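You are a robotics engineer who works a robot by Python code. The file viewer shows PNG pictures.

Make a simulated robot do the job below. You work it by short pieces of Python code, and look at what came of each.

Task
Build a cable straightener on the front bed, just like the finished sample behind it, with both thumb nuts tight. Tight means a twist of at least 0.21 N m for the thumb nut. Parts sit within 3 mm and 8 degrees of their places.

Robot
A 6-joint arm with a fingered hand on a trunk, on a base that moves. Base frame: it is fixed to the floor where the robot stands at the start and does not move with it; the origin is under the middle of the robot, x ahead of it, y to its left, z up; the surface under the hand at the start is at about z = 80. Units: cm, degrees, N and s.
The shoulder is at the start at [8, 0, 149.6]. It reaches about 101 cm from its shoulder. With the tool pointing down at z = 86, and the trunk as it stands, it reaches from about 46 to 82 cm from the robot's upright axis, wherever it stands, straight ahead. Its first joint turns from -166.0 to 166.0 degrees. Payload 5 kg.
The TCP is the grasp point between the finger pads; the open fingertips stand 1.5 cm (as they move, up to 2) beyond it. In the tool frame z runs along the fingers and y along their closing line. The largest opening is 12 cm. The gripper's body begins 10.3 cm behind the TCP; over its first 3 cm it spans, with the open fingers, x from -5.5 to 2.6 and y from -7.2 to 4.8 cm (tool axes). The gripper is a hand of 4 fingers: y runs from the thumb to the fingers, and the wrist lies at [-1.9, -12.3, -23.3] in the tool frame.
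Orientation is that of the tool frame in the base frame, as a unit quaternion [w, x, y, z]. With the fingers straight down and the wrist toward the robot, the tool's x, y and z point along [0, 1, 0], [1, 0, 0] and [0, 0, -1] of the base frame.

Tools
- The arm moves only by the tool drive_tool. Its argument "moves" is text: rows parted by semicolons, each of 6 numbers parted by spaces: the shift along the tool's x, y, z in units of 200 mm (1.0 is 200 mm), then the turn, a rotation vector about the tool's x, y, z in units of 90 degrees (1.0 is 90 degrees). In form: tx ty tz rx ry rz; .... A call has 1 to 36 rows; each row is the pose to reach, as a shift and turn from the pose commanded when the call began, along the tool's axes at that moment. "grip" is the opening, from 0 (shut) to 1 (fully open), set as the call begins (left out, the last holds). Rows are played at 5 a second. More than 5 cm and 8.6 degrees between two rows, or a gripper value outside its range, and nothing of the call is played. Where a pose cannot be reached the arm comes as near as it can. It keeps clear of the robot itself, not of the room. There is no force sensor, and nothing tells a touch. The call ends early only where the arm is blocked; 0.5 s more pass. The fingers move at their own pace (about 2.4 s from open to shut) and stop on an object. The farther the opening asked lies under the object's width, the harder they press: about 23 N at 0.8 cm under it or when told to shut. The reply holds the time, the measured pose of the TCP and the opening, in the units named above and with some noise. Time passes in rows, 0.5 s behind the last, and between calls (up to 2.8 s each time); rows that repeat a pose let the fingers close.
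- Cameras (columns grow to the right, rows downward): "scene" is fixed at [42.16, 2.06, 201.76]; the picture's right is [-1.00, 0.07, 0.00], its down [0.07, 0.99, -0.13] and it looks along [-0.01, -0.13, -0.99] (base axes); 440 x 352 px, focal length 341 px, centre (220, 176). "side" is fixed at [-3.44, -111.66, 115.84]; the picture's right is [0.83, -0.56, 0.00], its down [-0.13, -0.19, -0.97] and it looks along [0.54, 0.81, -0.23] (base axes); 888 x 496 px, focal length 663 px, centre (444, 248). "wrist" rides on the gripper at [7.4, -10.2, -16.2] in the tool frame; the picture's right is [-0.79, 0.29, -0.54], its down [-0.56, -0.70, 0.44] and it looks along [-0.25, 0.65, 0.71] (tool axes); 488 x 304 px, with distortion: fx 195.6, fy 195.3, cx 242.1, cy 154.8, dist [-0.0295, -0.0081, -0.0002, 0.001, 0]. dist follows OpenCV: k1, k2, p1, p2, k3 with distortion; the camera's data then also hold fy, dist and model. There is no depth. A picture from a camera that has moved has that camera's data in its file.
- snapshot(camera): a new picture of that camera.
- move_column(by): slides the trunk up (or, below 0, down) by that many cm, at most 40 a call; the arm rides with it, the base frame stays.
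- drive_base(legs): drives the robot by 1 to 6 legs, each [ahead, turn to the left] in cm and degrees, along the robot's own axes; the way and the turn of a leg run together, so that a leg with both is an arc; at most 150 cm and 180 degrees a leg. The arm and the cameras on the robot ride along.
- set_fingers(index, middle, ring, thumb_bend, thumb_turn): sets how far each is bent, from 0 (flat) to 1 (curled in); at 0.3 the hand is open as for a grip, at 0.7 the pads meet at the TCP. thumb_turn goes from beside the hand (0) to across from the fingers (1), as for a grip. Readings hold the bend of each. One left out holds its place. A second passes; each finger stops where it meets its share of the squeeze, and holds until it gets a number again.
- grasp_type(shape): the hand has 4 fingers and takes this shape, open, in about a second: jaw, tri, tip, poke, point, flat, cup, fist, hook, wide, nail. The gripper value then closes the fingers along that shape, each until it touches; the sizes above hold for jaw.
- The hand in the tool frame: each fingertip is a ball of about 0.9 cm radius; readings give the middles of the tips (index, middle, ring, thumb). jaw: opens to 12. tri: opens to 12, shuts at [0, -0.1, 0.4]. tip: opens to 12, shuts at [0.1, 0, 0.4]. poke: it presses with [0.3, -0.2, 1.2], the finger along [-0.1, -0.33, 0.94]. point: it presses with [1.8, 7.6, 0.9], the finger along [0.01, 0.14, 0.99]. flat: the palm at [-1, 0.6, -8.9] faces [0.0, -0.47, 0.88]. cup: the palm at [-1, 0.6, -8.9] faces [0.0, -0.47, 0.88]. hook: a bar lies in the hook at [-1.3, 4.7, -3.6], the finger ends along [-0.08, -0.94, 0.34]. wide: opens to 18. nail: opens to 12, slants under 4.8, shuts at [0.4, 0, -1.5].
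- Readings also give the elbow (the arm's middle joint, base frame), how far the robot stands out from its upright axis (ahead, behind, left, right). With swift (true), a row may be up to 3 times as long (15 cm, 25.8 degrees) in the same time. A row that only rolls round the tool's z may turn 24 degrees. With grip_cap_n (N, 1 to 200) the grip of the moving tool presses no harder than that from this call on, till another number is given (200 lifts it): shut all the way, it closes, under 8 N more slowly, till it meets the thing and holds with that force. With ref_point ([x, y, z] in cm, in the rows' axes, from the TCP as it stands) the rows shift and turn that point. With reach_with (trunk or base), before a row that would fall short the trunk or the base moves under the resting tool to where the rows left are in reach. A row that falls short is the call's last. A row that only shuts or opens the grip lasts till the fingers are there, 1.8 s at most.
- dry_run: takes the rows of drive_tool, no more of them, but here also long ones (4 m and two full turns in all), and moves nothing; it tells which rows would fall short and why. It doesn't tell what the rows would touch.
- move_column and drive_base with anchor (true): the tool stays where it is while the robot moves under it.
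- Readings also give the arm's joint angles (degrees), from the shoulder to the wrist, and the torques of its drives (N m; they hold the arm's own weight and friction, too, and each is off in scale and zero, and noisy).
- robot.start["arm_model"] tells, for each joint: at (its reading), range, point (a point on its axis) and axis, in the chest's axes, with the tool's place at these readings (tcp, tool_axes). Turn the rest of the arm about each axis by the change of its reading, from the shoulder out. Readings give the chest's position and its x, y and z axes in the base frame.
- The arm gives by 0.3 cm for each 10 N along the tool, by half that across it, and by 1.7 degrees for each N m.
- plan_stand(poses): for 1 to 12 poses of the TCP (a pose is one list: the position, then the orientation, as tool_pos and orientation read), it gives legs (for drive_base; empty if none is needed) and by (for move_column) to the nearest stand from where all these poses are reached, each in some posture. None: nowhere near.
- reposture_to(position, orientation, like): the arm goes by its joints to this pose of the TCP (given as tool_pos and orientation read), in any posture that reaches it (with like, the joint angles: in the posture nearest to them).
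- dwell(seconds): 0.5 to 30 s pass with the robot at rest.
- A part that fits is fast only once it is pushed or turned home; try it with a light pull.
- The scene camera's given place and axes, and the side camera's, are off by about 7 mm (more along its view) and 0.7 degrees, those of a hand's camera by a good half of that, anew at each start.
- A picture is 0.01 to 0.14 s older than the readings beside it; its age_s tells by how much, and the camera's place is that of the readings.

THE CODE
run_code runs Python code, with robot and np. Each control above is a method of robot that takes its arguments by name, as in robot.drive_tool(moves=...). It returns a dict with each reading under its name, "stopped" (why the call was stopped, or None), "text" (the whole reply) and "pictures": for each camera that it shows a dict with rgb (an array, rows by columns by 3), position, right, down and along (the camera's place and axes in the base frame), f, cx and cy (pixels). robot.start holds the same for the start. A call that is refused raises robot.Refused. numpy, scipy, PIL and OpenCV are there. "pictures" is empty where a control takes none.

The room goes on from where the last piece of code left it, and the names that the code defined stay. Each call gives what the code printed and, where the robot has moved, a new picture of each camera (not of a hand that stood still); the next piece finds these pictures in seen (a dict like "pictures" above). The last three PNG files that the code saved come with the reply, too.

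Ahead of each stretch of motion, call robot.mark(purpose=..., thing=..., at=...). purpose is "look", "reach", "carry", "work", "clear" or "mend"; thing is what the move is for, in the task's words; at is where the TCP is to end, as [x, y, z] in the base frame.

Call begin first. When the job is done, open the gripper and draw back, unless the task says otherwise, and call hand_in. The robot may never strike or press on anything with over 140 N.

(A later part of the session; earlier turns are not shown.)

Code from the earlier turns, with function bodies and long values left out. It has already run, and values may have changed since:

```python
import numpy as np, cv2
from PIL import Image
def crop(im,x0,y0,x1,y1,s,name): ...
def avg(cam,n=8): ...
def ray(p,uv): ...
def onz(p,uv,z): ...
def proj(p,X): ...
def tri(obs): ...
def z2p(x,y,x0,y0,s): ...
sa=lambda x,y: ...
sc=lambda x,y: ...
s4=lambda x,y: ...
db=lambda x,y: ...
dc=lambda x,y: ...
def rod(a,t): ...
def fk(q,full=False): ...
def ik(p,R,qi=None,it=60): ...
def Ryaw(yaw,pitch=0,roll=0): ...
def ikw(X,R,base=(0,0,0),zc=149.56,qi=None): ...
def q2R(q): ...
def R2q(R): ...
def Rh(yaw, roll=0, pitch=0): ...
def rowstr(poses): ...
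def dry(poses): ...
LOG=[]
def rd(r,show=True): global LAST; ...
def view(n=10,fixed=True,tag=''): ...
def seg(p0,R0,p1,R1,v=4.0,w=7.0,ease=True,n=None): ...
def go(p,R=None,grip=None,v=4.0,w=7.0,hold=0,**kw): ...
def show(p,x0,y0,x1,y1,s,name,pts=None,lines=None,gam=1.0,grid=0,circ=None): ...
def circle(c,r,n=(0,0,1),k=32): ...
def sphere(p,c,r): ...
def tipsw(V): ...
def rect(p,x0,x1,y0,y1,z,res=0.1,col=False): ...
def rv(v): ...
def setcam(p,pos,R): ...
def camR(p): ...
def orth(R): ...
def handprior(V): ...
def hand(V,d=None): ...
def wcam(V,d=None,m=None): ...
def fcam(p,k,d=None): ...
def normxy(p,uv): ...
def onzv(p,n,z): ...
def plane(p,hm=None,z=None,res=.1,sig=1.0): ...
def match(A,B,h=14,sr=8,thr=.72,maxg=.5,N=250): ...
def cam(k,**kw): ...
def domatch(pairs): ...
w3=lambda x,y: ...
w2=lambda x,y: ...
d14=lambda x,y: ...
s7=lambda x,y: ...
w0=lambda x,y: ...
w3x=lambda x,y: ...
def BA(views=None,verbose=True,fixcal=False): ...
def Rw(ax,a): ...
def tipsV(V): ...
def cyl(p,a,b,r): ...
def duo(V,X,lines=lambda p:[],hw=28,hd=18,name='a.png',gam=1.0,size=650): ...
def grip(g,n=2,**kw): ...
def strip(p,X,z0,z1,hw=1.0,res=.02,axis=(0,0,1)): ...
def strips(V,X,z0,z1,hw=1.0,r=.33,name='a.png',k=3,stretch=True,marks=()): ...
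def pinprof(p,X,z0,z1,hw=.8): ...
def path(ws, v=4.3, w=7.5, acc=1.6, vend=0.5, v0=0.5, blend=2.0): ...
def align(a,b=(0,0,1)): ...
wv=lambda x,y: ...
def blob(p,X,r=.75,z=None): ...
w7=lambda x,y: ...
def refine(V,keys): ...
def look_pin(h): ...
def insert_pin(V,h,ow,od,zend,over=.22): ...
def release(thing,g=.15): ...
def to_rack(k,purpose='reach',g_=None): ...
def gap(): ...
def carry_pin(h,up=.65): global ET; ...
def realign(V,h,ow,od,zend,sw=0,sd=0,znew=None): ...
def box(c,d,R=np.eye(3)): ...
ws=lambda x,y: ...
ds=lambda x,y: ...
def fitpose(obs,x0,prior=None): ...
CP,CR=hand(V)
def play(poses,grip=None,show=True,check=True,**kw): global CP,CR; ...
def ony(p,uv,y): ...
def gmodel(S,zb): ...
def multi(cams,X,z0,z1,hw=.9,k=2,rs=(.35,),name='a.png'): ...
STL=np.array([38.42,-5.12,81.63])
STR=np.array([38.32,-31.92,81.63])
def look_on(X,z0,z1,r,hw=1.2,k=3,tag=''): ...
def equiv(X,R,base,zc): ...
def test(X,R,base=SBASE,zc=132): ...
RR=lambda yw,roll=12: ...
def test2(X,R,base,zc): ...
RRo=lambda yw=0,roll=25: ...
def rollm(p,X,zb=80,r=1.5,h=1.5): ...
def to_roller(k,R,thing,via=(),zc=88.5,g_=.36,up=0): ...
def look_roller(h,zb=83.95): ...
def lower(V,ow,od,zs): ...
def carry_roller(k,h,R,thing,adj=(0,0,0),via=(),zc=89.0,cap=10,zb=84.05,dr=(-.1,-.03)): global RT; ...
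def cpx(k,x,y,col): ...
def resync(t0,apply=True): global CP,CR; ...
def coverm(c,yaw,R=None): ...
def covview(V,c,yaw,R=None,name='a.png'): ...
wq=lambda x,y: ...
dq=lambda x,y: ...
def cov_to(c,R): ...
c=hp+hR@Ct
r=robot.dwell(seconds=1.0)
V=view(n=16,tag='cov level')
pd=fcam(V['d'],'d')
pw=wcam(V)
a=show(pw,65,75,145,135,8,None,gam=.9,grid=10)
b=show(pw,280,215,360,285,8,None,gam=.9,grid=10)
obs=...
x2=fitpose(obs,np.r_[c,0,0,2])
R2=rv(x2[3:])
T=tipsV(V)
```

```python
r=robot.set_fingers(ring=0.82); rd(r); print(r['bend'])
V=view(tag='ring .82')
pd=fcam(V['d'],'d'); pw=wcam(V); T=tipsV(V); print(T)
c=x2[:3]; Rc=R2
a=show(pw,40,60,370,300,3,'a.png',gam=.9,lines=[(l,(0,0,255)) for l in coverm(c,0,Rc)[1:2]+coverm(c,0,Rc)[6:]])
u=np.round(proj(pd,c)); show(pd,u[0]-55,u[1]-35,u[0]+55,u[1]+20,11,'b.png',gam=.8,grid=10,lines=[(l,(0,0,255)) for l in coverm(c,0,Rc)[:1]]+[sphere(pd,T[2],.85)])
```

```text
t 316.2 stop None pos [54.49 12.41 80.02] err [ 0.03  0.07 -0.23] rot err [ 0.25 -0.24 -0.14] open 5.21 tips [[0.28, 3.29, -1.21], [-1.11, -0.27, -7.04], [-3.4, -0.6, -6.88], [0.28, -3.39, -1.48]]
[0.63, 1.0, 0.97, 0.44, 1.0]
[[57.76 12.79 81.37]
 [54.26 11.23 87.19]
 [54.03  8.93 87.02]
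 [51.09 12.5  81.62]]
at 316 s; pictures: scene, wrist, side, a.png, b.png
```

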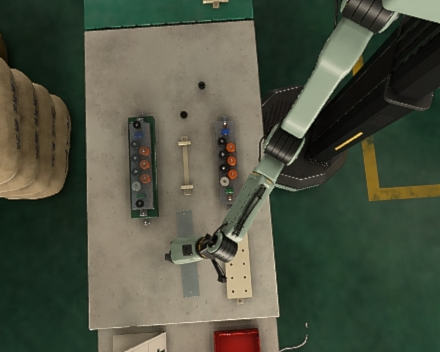

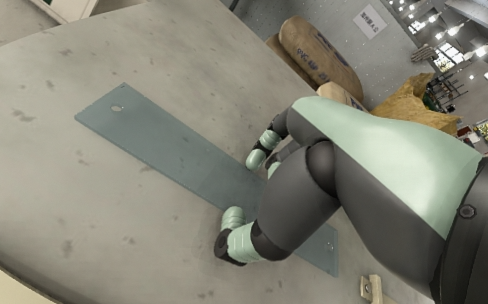

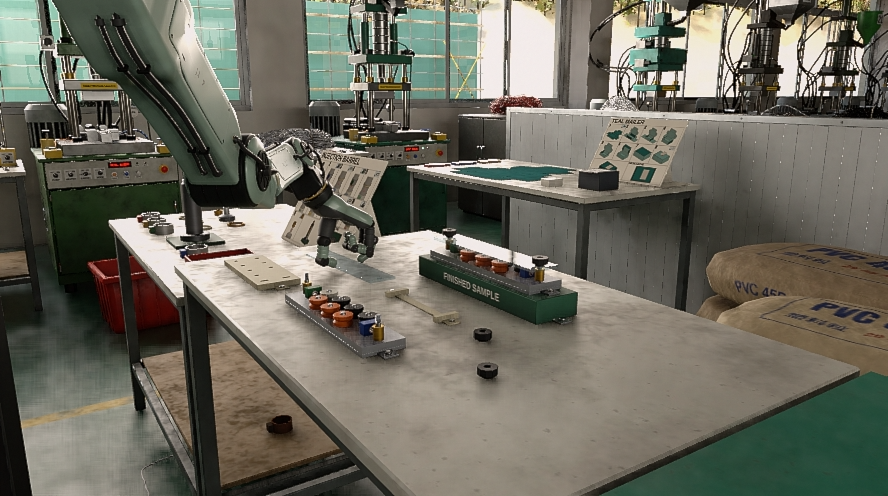

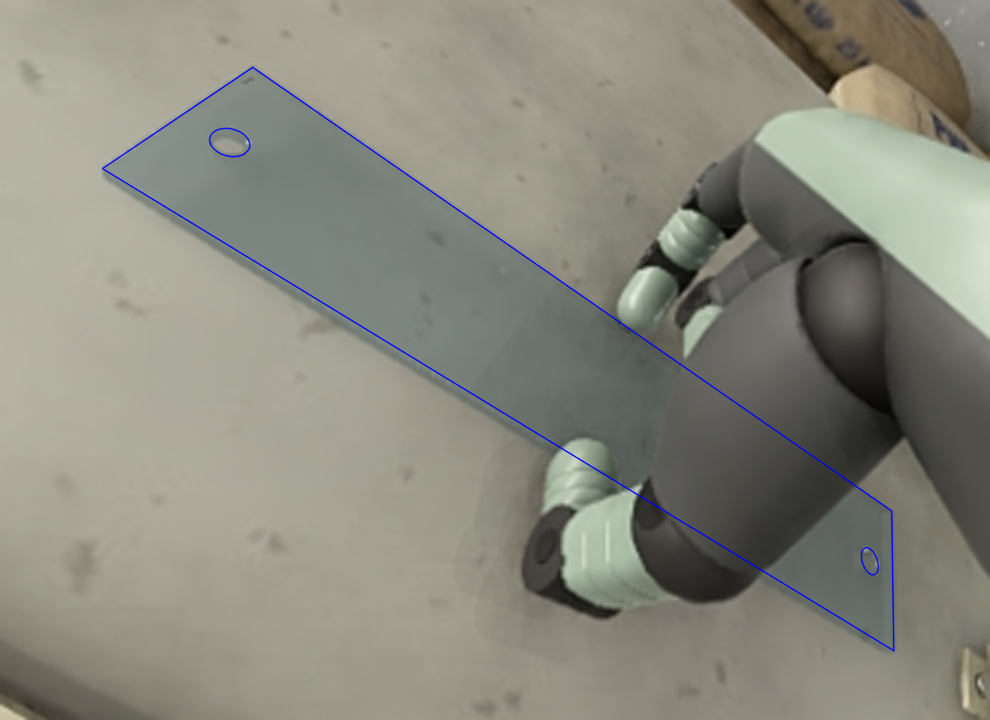

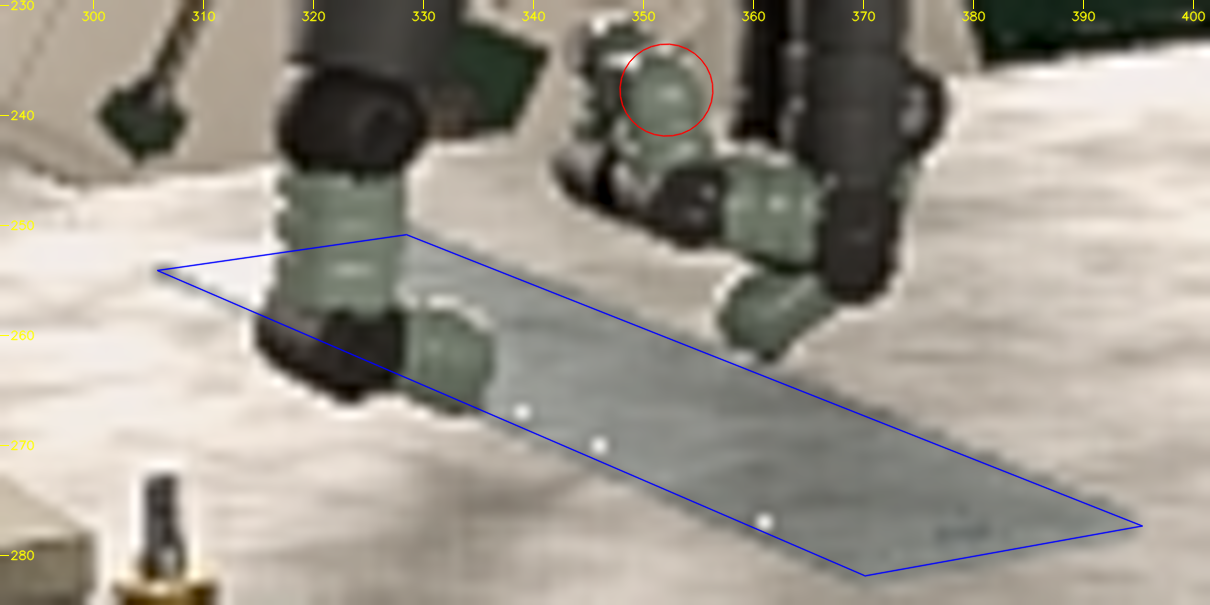

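```python
play([(CP+[0,0,.3],CR),(CP+[0,0,.6],CR)],grip_cap_n=14)
r=robot.set_fingers(ring=0.80); rd(r); print(r['bend'])
V=view(tag='ring .80')
pd=fcam(V['d'],'d'); pw=wcam(V); T=tipsV(V); print(T)
c=x2[:3]+[0,0,.6]; Rc=R2
a=show(pw,40,60,370,300,3,'a.png',gam=.9,lines=[(l,(0,0,255)) for l in coverm(c,0,Rc)[1:2]+coverm(c,0,Rc)[6:]])
u=np.round(proj(pd,c)); show(pd,u[0]-55,u[1]-35,u[0]+55,u[1]+20,11,'b.png',gam=.8,grid=10,lines=[(l,(0,0,255)) for l in coverm(c,0,Rc)[:1]]+[sphere(pd,T[2],.85)])
```

```text
t 317.0 stop None pos [54.53 12.39 80.77] err [ 0.07  0.05 -0.08] rot err [ 0.25 -0.24 -0.14] open 5.21 tips [[0.28, 3.29, -1.21], [-1.11, -0.27, -7.04], [-3.38, -0.72, -6.38], [0.28, -3.39, -1.48]]
t 317.9 stop None pos [54.55 12.42 80.79] err [ 0.09  0.08 -0.06] rot err [ 0.25 -0.24 -0.14] open 5.21 tips [[0.28, 3.29, -1.21], [-1.11, -0.27, -7.04], [-3.38, -1.0, -5.68], [0.28, -3.39, -1.48]]
[0.63, 1.0, 0.91, 0.44, 1.0]
[[57.75 12.79 82.  ]
 [54.25 11.23 87.83]
 [53.62  8.93 86.46]
 [51.08 12.5  82.26]]
at 318 s; pictures: scene, wrist, side, a.png, b.png
```

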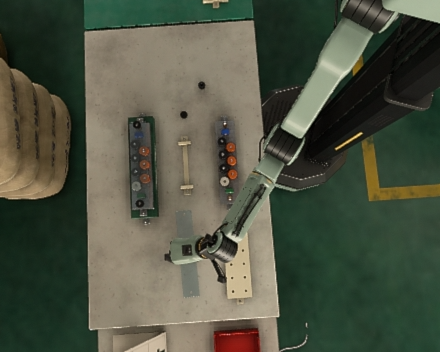

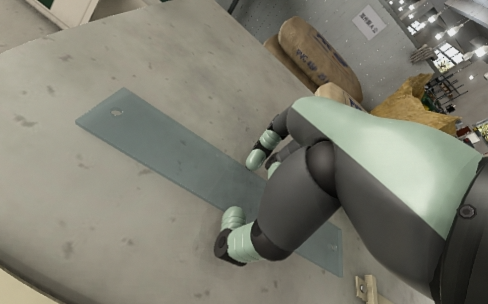

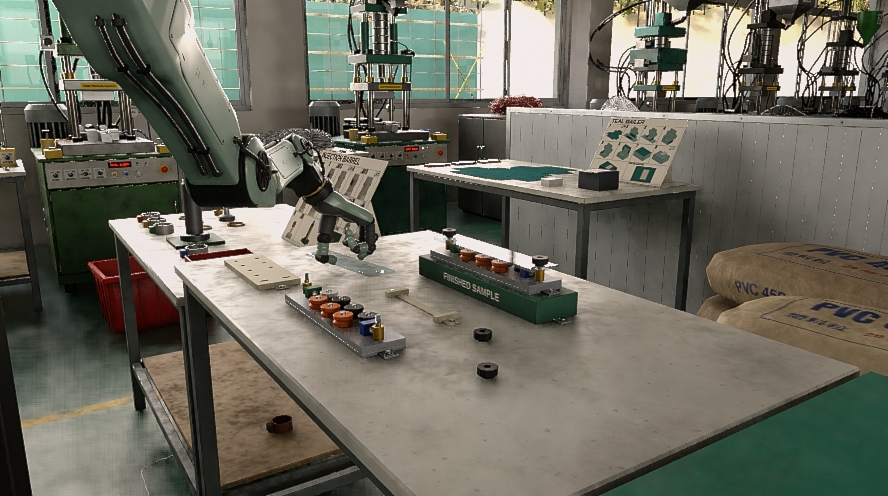

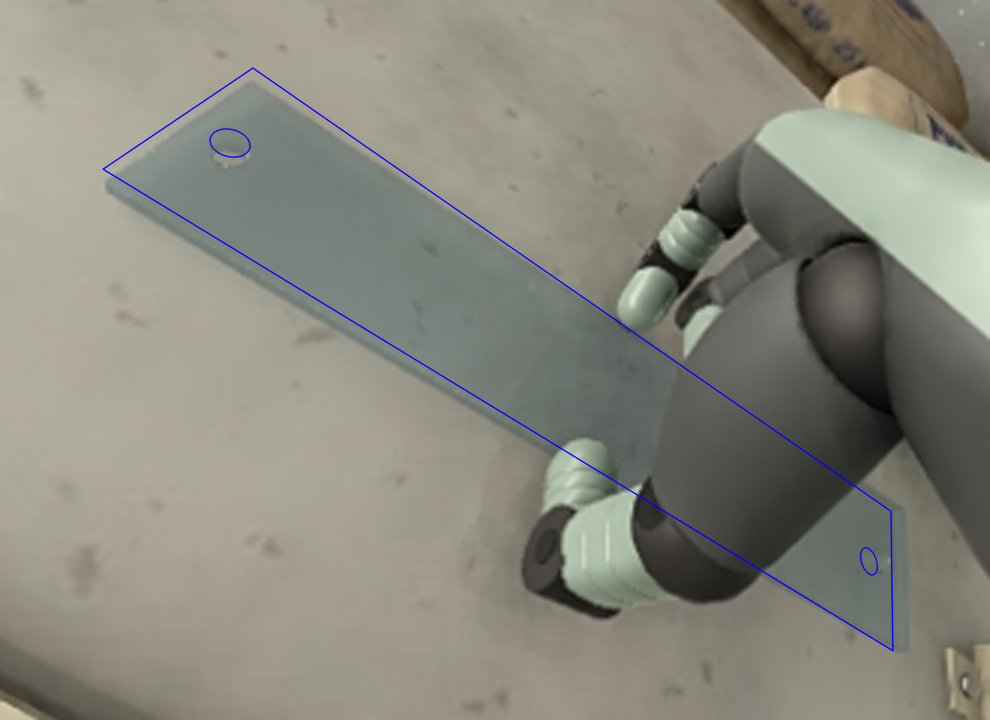

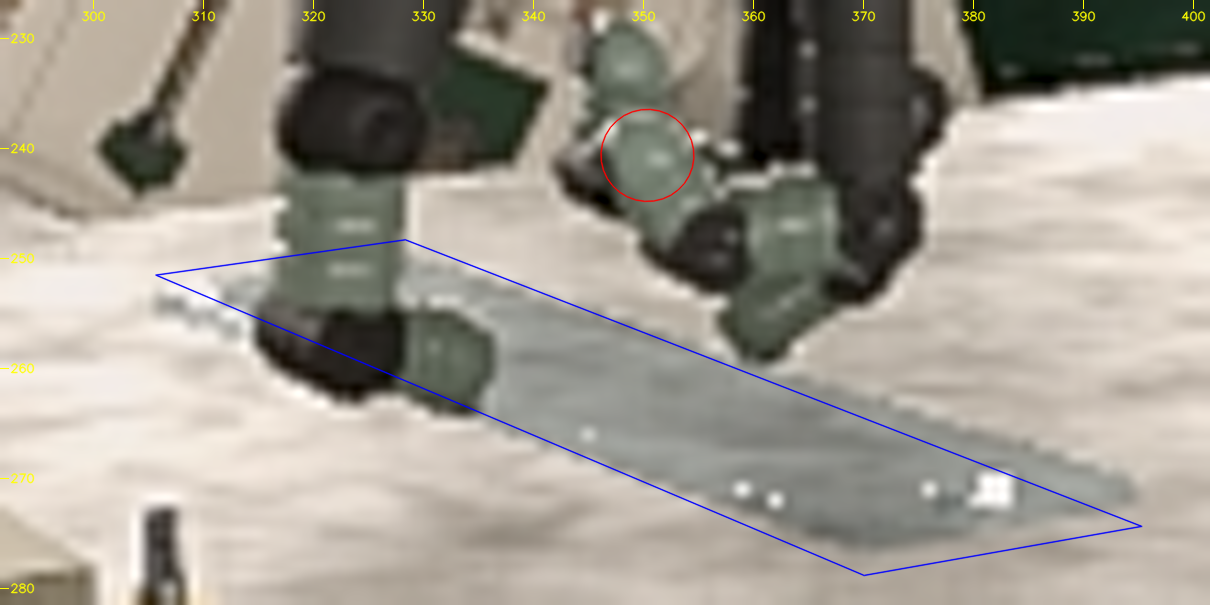

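```python
play([(CP,CR)],grip_cap_n=200)
r=robot.set_fingers(ring=0.79); rd(r); print(r['bend'])
V=view(tag='ring .79')
pd=fcam(V['d'],'d'); pw=wcam(V); T=tipsV(V); print(T)
c=x2[:3]+[0,0,.6]; Rc=Rw('z',2.05)@Rw('x',-3.3)
a=show(pw,40,60,370,300,3,'a.png',gam=.9,lines=[(l,(0,0,255)) for l in coverm(c,0,Rc)[1:2]+coverm(c,0,Rc)[6:]])
u=np.round(proj(pd,c)); show(pd,u[0]-55,u[1]-35,u[0]+55,u[1]+20,11,'b.png',gam=.8,grid=10,lines=[(l,(0,0,255)) for l in coverm(c,0,Rc)[:1]]+[sphere(pd,T[2],.85)])
```

```text
t 318.6 stop None pos [54.55 12.41 80.79] err [ 0.09  0.07 -0.06] rot err [ 0.25 -0.24 -0.14] open 5.21 tips [[0.28, 3.29, -1.21], [-1.11, -0.27, -7.04], [-3.28, -1.24, -5.17], [0.28, -3.39, -1.48]]
t 319.5 stop None pos [54.55 12.41 80.79] err [ 0.09  0.07 -0.06] rot err [ 0.25 -0.24 -0.14] open 5.21 tips [[0.28, 3.29, -1.21], [-1.11, -0.27, -7.04], [-3.26, -1.4, -4.09], [0.28, -3.39, -1.48]]
[0.63, 1.0, 0.86, 0.44, 1.0]
[[57.75 12.78 82.  ]
 [54.25 11.23 87.82]
 [53.22  9.03 84.87]
 [51.08 12.49 82.26]]
at 320 s; pictures: scene, wrist, side, a.png, b.png
```

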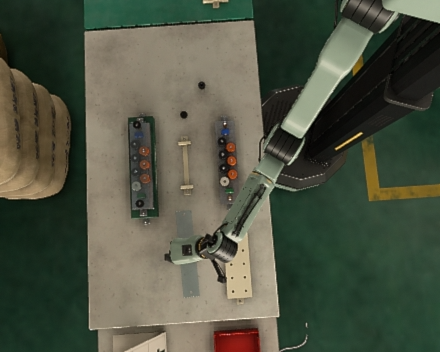

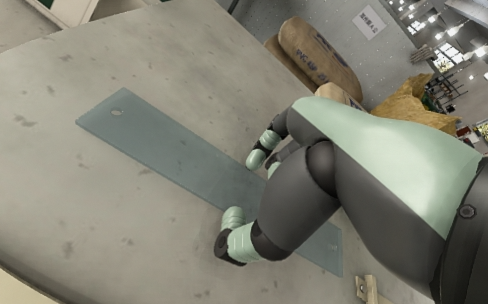

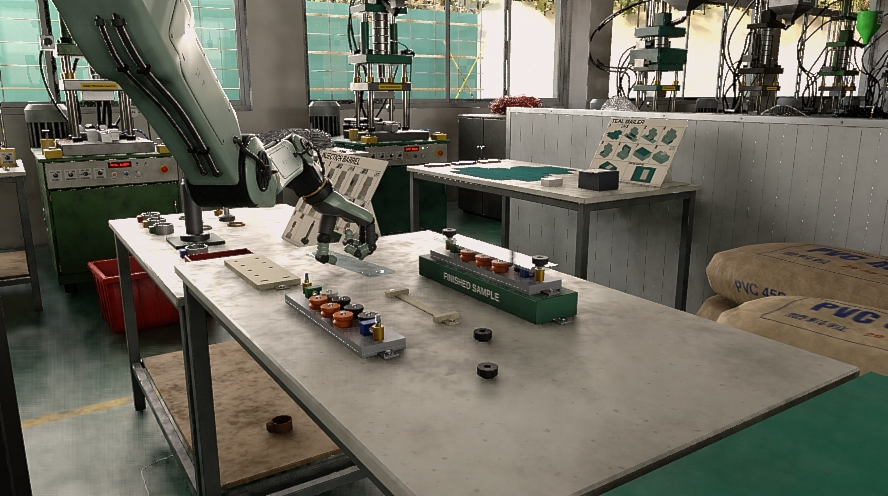

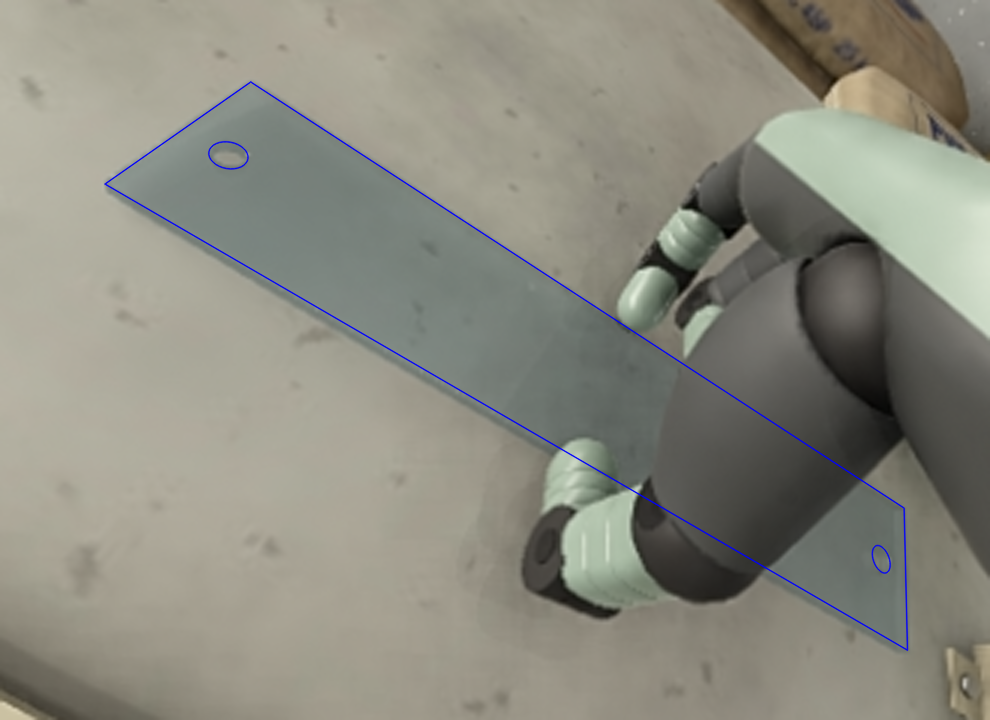

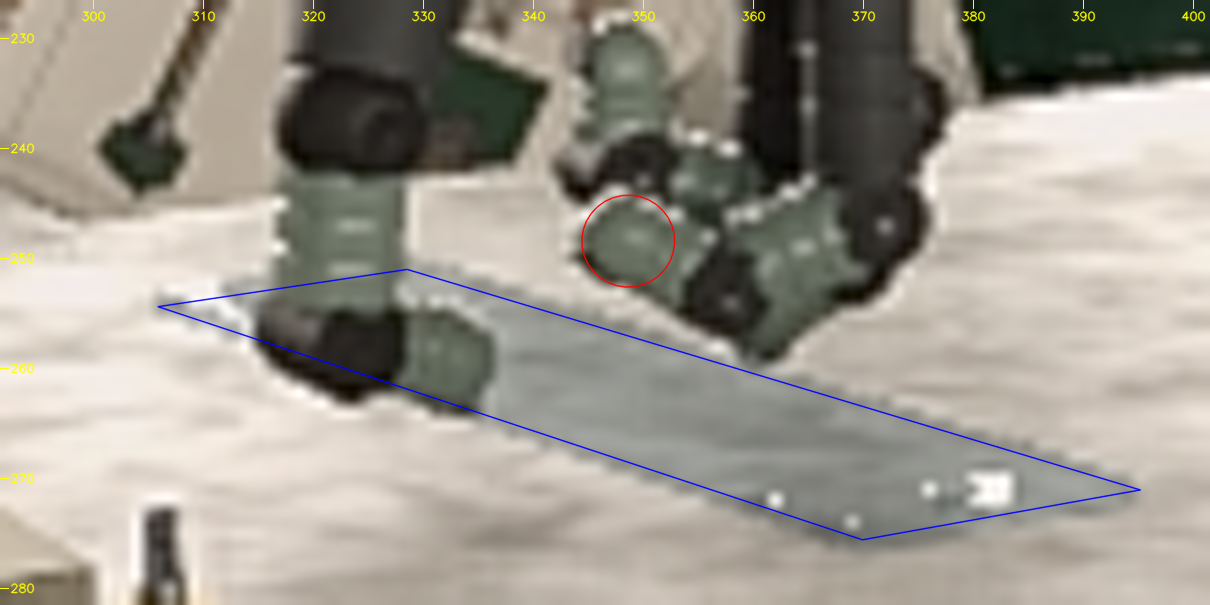

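```python
r=robot.set_fingers(ring=0.79); rd(r); print(r['bend'])
V=view(tag='ring .79b')
pd=fcam(V['d'],'d'); pw=wcam(V); T=tipsV(V); print(T)
u=np.round(proj(pd,c)); show(pd,u[0]-55,u[1]-35,u[0]+55,u[1]+20,11,'b.png',gam=.8,grid=10,lines=[(l,(0,0,255)) for l in coverm(c,0,Rc)[:1]]+[sphere(pd,T[2],.85)])
```

```text
t 320.4 stop None pos [54.55 12.41 80.79] err [ 0.09  0.07 -0.06] rot err [ 0.25 -0.24 -0.14] open 5.21 tips [[0.28, 3.29, -1.21], [-1.11, -0.27, -7.04], [-3.3, -1.34, -3.22], [0.28, -3.39, -1.48]]
[0.63, 1.0, 0.83, 0.44, 1.0]
[[57.75 12.78 82.  ]
 [54.25 11.23 87.82]
 [53.28  9.   84.  ]
 [51.08 12.49 82.26]]
at 320 s; pictures: scene, wrist, side, b.png
```

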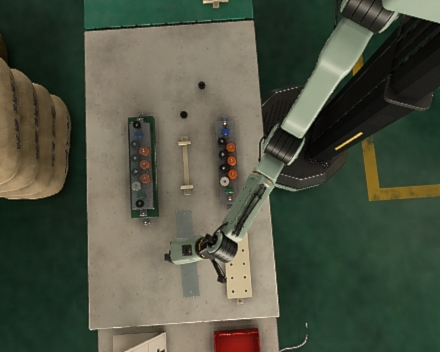

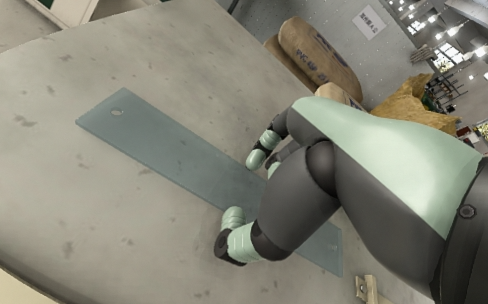

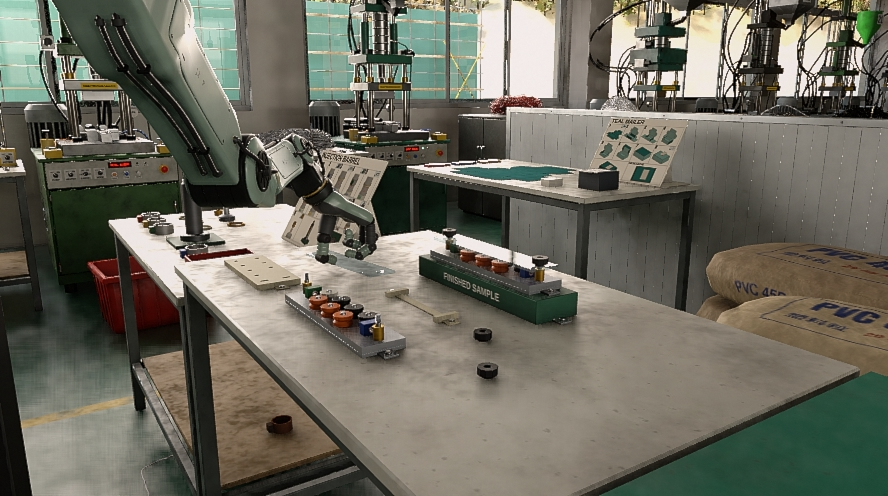

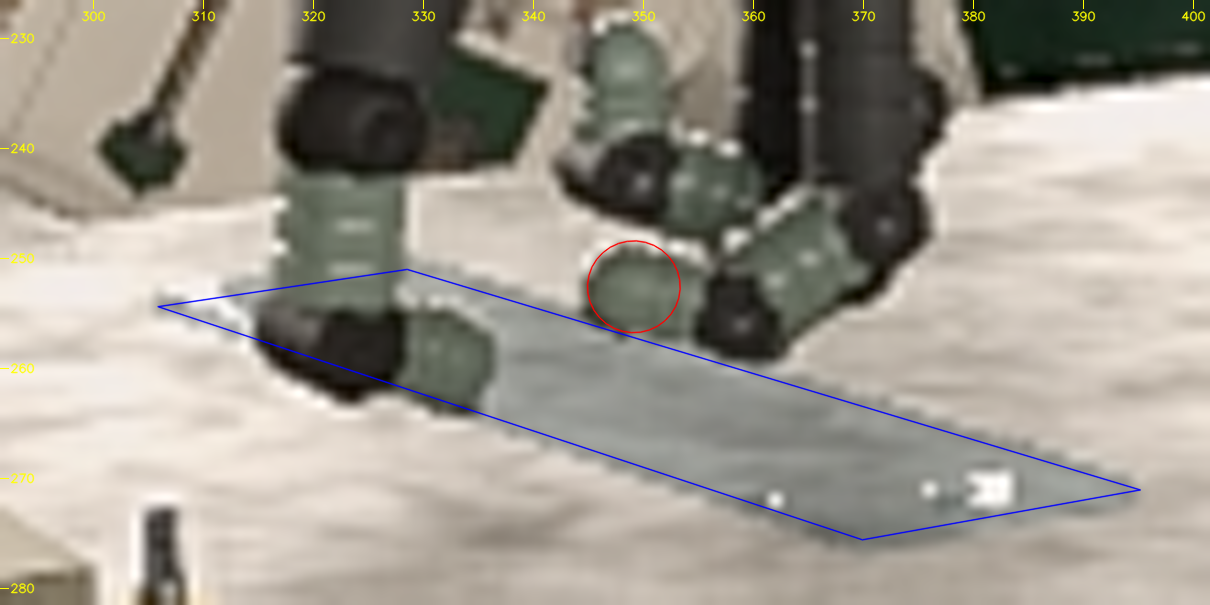

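```python
r=robot.set_fingers(ring=0.77); rd(r); print(r['bend'])
V=view(tag='ring .77')
pd=fcam(V['d'],'d'); pw=wcam(V); T=tipsV(V); print(T)
u=np.round(proj(pd,c)); show(pd,u[0]-55,u[1]-35,u[0]+55,u[1]+20,11,'b.png',gam=.8,grid=10,lines=[(l,(0,0,255)) for l in coverm(c,0,Rc)[:1]]+[sphere(pd,T[2],.85)])
```

```text
t 321.3 stop None pos [54.55 12.41 80.79] err [ 0.09  0.07 -0.06] rot err [ 0.25 -0.24 -0.14] open 5.21 tips [[0.28, 3.29, -1.21], [-1.11, -0.27, -7.04], [-3.31, -1.12, -2.16], [0.28, -3.39, -1.48]]
[0.63, 1.0, 0.79, 0.44, 1.0]
[[57.75 12.78 82.  ]
 [54.25 11.23 87.83]
 [53.5   9.   82.94]
 [51.08 12.49 82.26]]
at 321 s; pictures: scene, wrist, side, b.png
```

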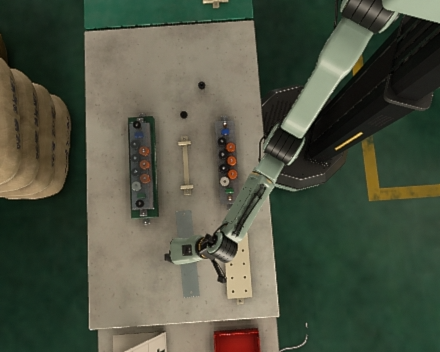

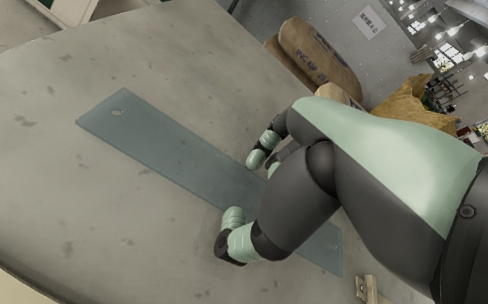

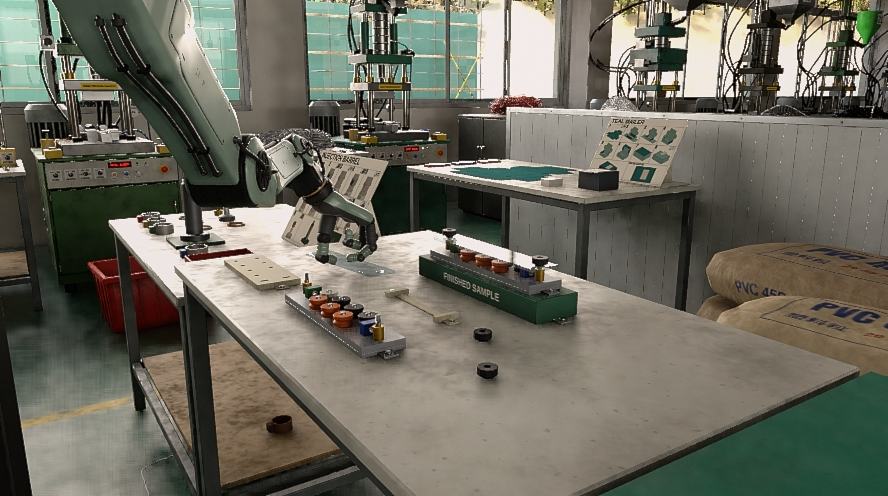

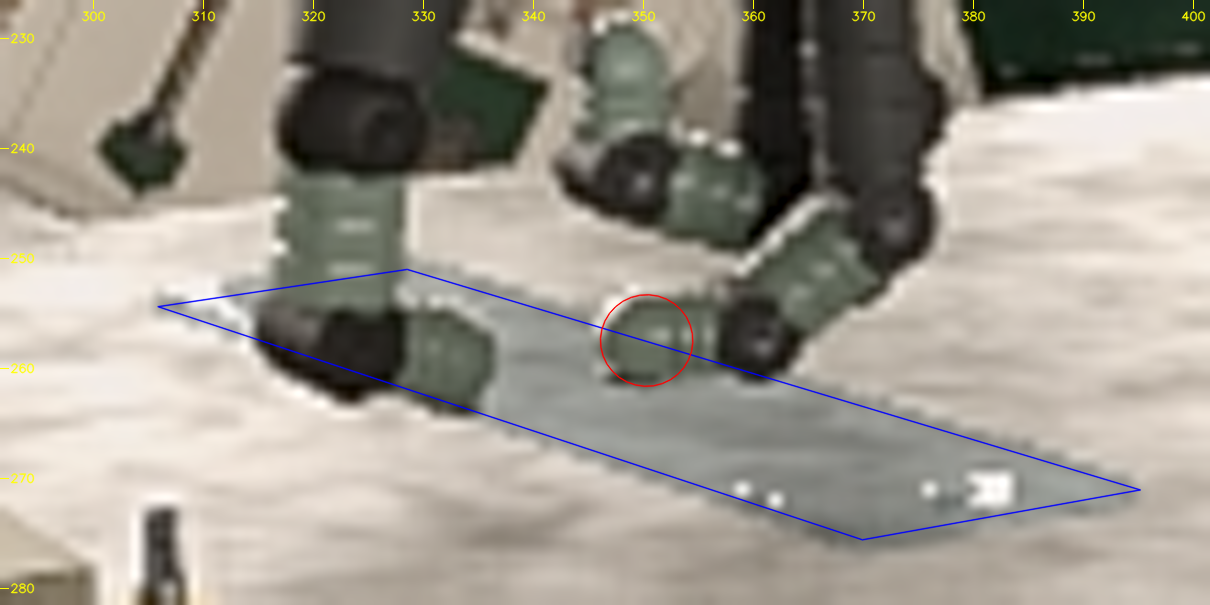

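```python
hp,hR=hand(V); Ct=hR.T@(c-hp); print(Ct)
c0=CP+CR@Ct; R0=CR.copy()
robot.mark(purpose='carry',thing='clear cover',at=[38.4,-18.5,83.6])
ps=[]
for t in [.08,.22,.4,.6,.78,.92,1]:
    R=Rw('z',2.57)@Rw('x',9*t)@Rw('z',-2.57)@R0
    ps.append((c0+[0,0,2.5*t]-R@Ct,R))
play(ps)
V=view(tag='cov lifted2')
hp,hR=hand(V); c=hp+hR@Ct; Rc=Rw('z',2.05); print(c)
pd=fcam(V['d'],'d'); pw=wcam(V); T=tipsV(V)
a=show(pw,40,60,370,300,4,'a.png',gam=.9,grid=20,lines=[(l,(0,0,255)) for l in coverm(c,0,Rc)[1:2]+coverm(c,0,Rc)[6:]])
u=np.round(proj(pd,c)); show(pd,u[0]-55,u[1]-30,u[0]+55,u[1]+25,11,'b.png',gam=.8,grid=10,lines=[(l,(0,0,255)) for l in coverm(c,0,Rc)[:1]]+[sphere(pd,T[2],.85)])
```

```text
[ 0.32  0.01 -0.25]
t 323.2 stop None pos [54.46 12.49 83.18] err [ 0.    0.11 -0.12] rot err [-0.16  0.04  0.03] open 5.21 tips [[0.28, 3.29, -1.21], [-1.11, -0.27, -7.04], [-3.31, -1.12, -2.16], [0.28, -3.39, -1.48]]
[54.45 12.66 83.55]
at 323 s; pictures: scene, wrist, side, a.png, b.png
```

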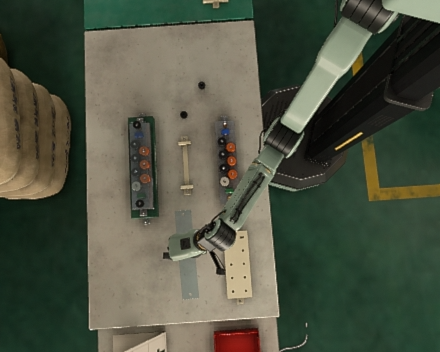

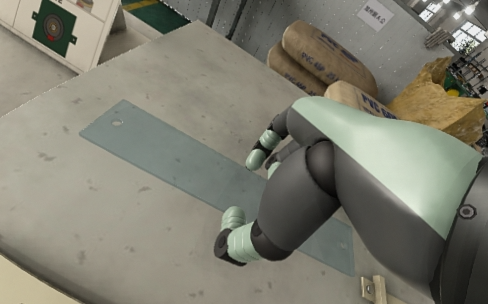

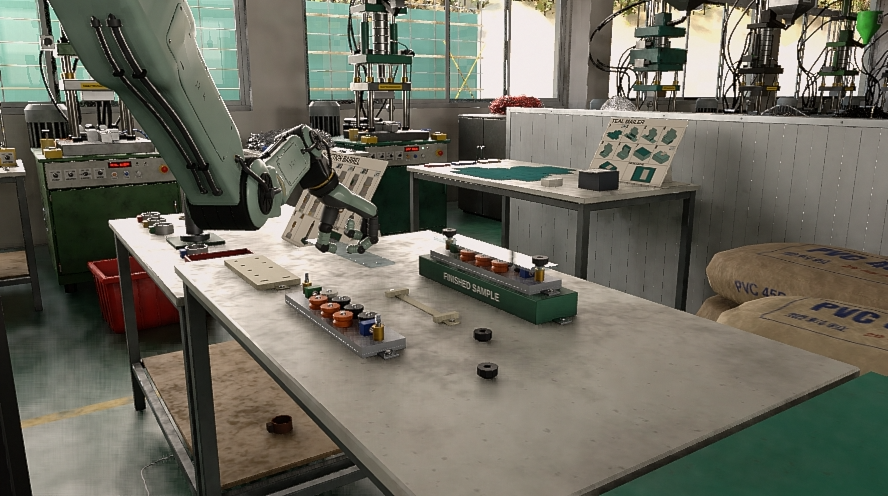

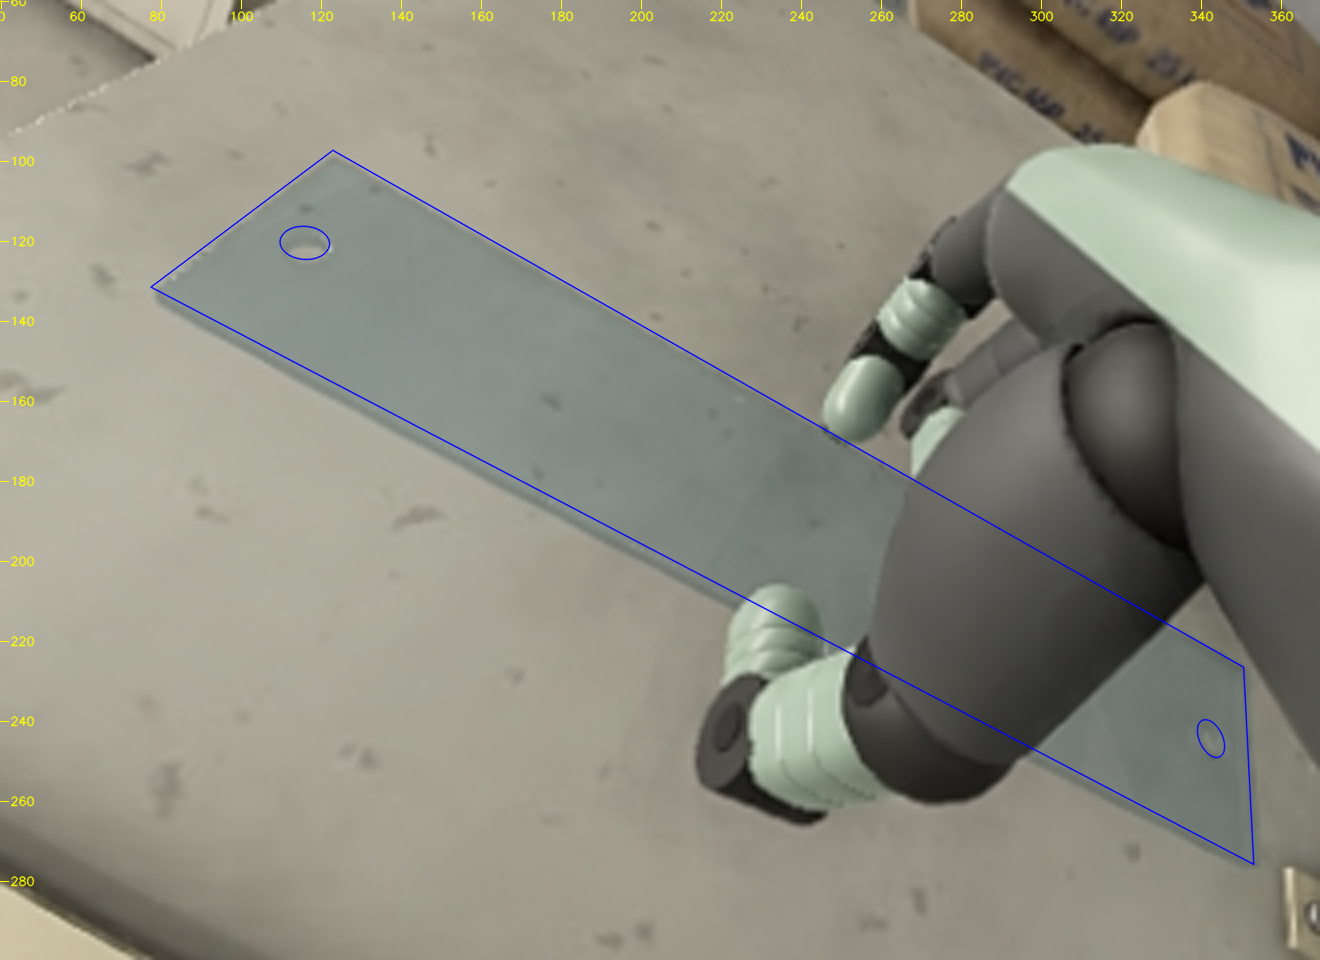

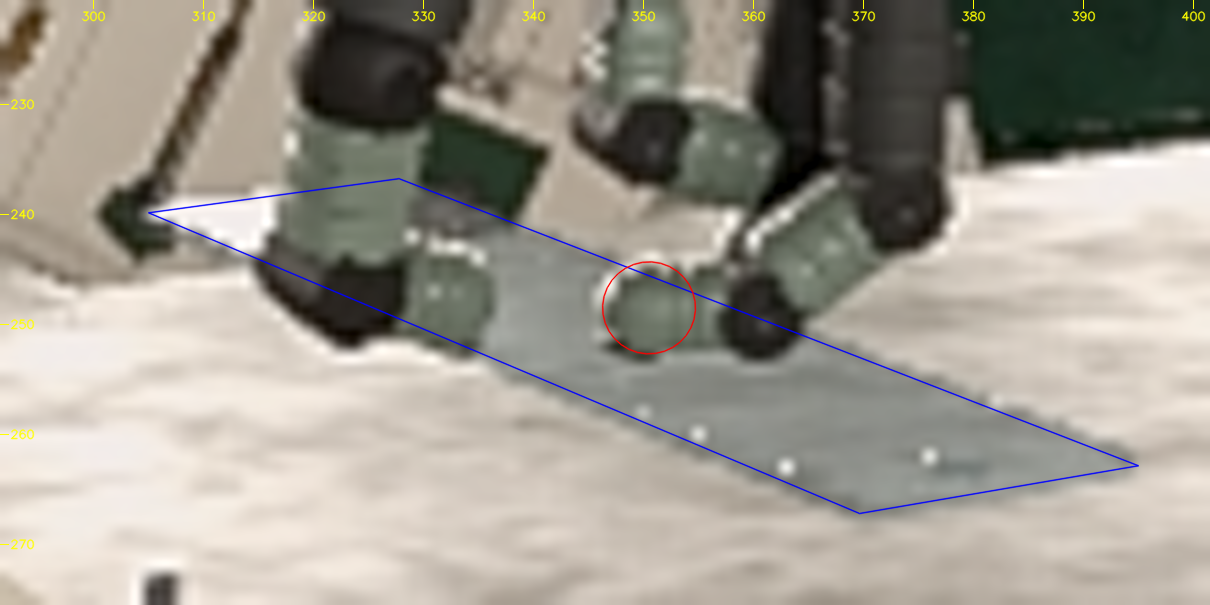

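```python
Rc=Rw('z',2.05)@Rw('x',-.6); CRt=hR.T@Rc
CC=np.array([38.37,-18.52,86.1]); RC0=Rw('z',-.21)
p1,R1=cov_to(CC,RC0)
ps=path([(CP+[-1,-2,4.0],CR),(p1+[1.5,3,1.5],R1),(p1,R1)],v=2.6,w=2,acc=.5,v0=.3,vend=.25,blend=3)
print(len(ps),dry(ps))
play(ps)
V=view(tag='cov over')
hp,hR=hand(V); c=hp+hR@Ct; Rc=hR@CRt; print(c)
pd=fcam(V['d'],'d'); pw=wcam(V); T=tipsV(V)
st=lambda p:[(circle(np.r_[S[:2],85.35],.39),(255,0,0)) for S in (STL,STR)]
a=show(pw,40,60,370,300,4,'a.png',gam=.9,grid=20,lines=[(l,(0,0,255)) for l in coverm(c,0,Rc)[1:2]+coverm(c,0,Rc)[6:]]+st(pw))
u=np.round(proj(pd,c)); show(pd,u[0]-65,u[1]-35,u[0]+70,u[1]+55,9,'b.png',gam=.8,grid=10,lines=[(l,(0,0,255)) for l in coverm(c,0,Rc)[:1]+coverm(c,0,Rc)[6:]]+st(pd))
```

```text
23 every row is in reach
fingertips at the last pose, as now bent (base frame): [[41.6, -18.7, 87.0], [38.2, -21.1, 92.4], [37.3, -22.4, 87.3], [34.9, -18.8, 87.2]]
t 328.2 stop None pos [ 38.3  -18.79  85.69] err [-0.06  0.   -0.11] rot err [0.33 0.25 0.11] open 5.21 tips [[0.28, 3.29, -1.21], [-1.11, -0.27, -7.04], [-3.31, -1.12, -2.16], [0.28, -3.39, -1.48]]
[ 38.35 -18.51  86.03]
at 328 s; pictures: scene, wrist, side, a.png, b.png
```

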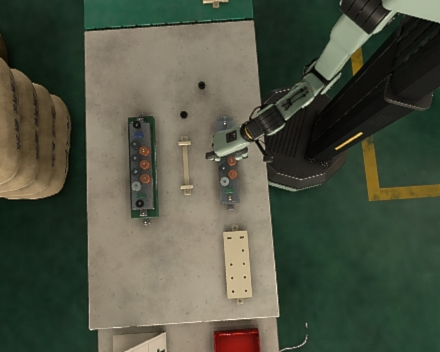

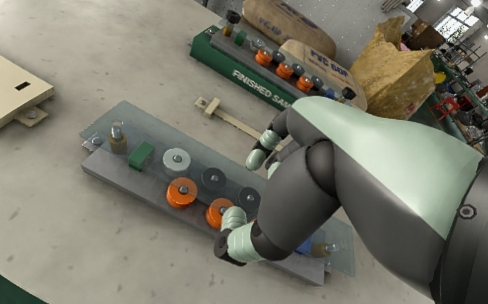

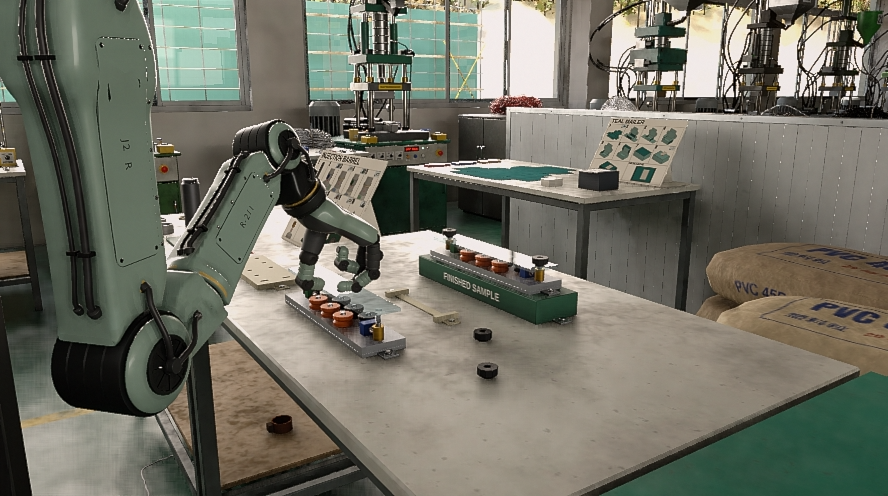

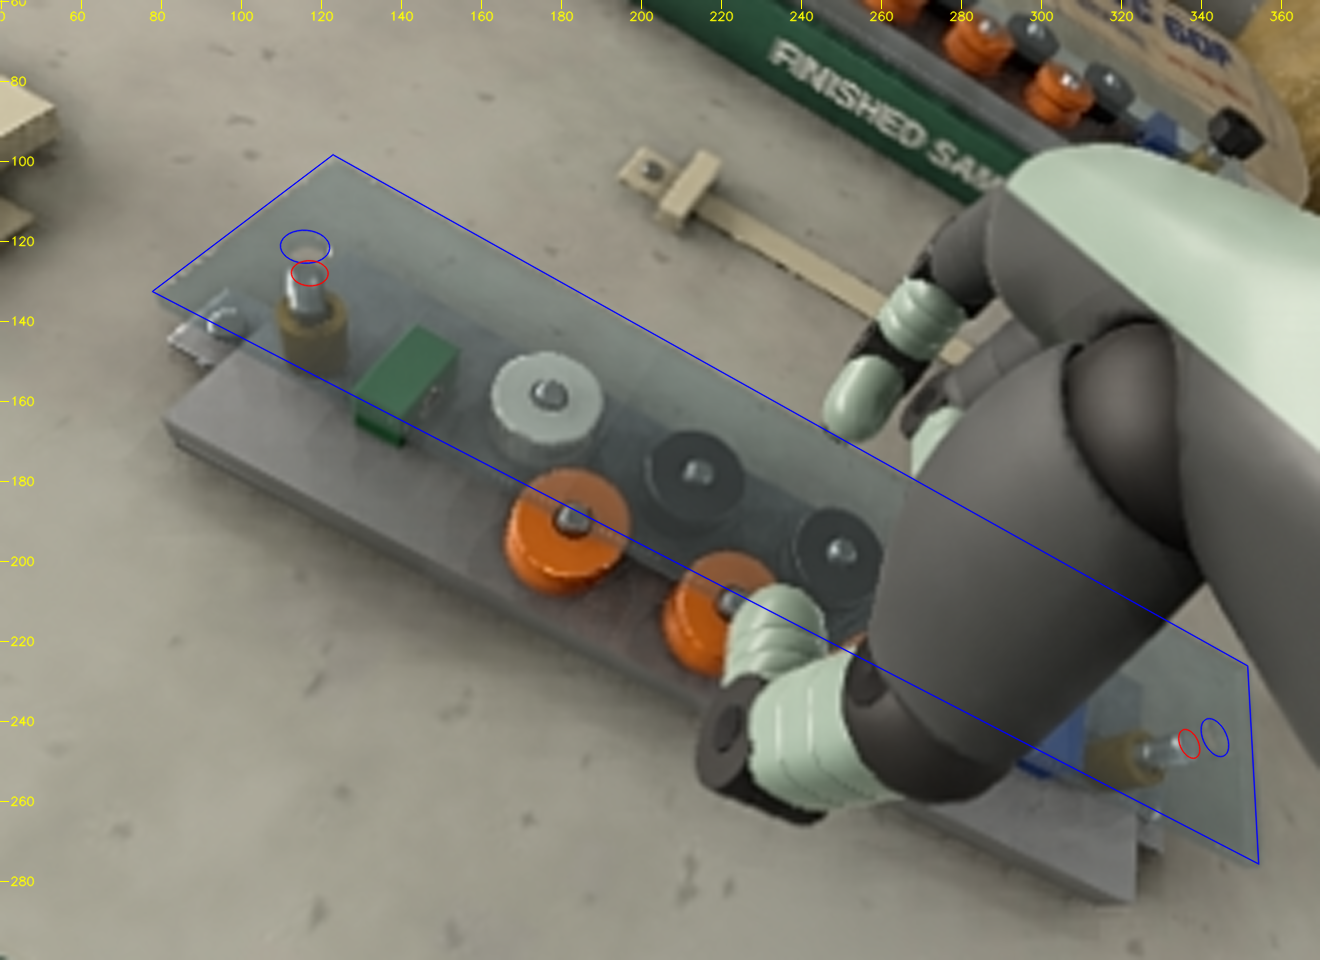

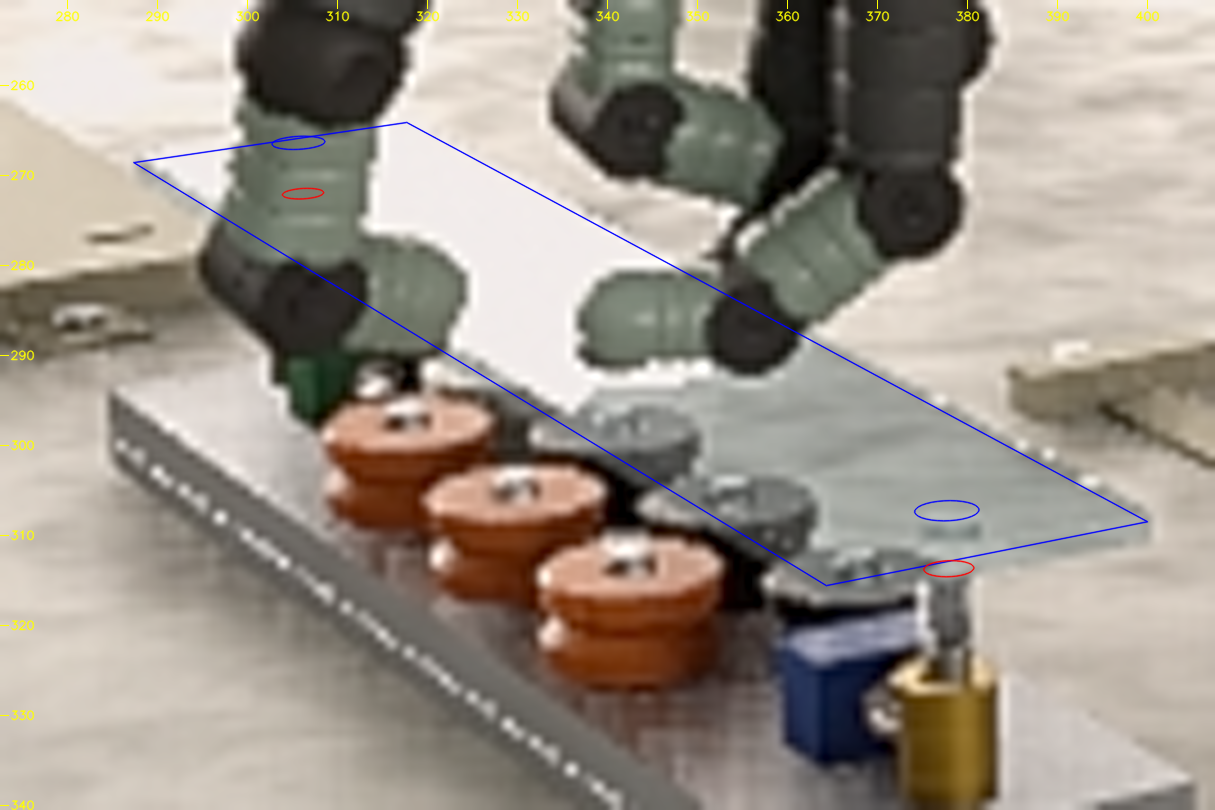

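```python
V=view(n=24,tag='cov over b'); V['d']=avg('side',10)
pd=fcam(V['d'],'d'); pw=wcam(V)
def st2(p): return [(circle(np.r_[S[:2],z],r),(255,0,0)) for S in (STL,STR) for z,r in((85.35,.39),(83.63,.8))]
def enh(p,x0,y0,x1,y1,s,lines=None,lo=2,hi=99.5):
    q=dict(p); im=p['f32']; a,b=np.percentile(im[y0:y1,x0:x1],[lo,hi]); q['f32']=np.clip((im-a)/(b-a)*255,0,255).astype(np.float32)
    return show(q,x0,y0,x1,y1,s,None,grid=5,lines=lines)
L=lambda p:[(l,(0,0,255)) for l in coverm(c,0,Rc)[:2]+coverm(c,0,Rc)[6:]]+st2(p)
a=np.hstack([enh(pw,97,108,137,156,14),enh(pw,308,222,358,270,14)])
b=np.hstack([enh(pw,97,108,137,156,14,L(pw)),enh(pw,308,222,358,270,14,L(pw))])
Image.fromarray(np.vstack([a,b])).save('a.png')
Image.fromarray(np.vstack([enh(pd,355,298,405,332,18),enh(pd,355,298,405,332,18,L(pd))])).save('b.png')
```

```text
at 328 s; pictures: a.png, b.png
```

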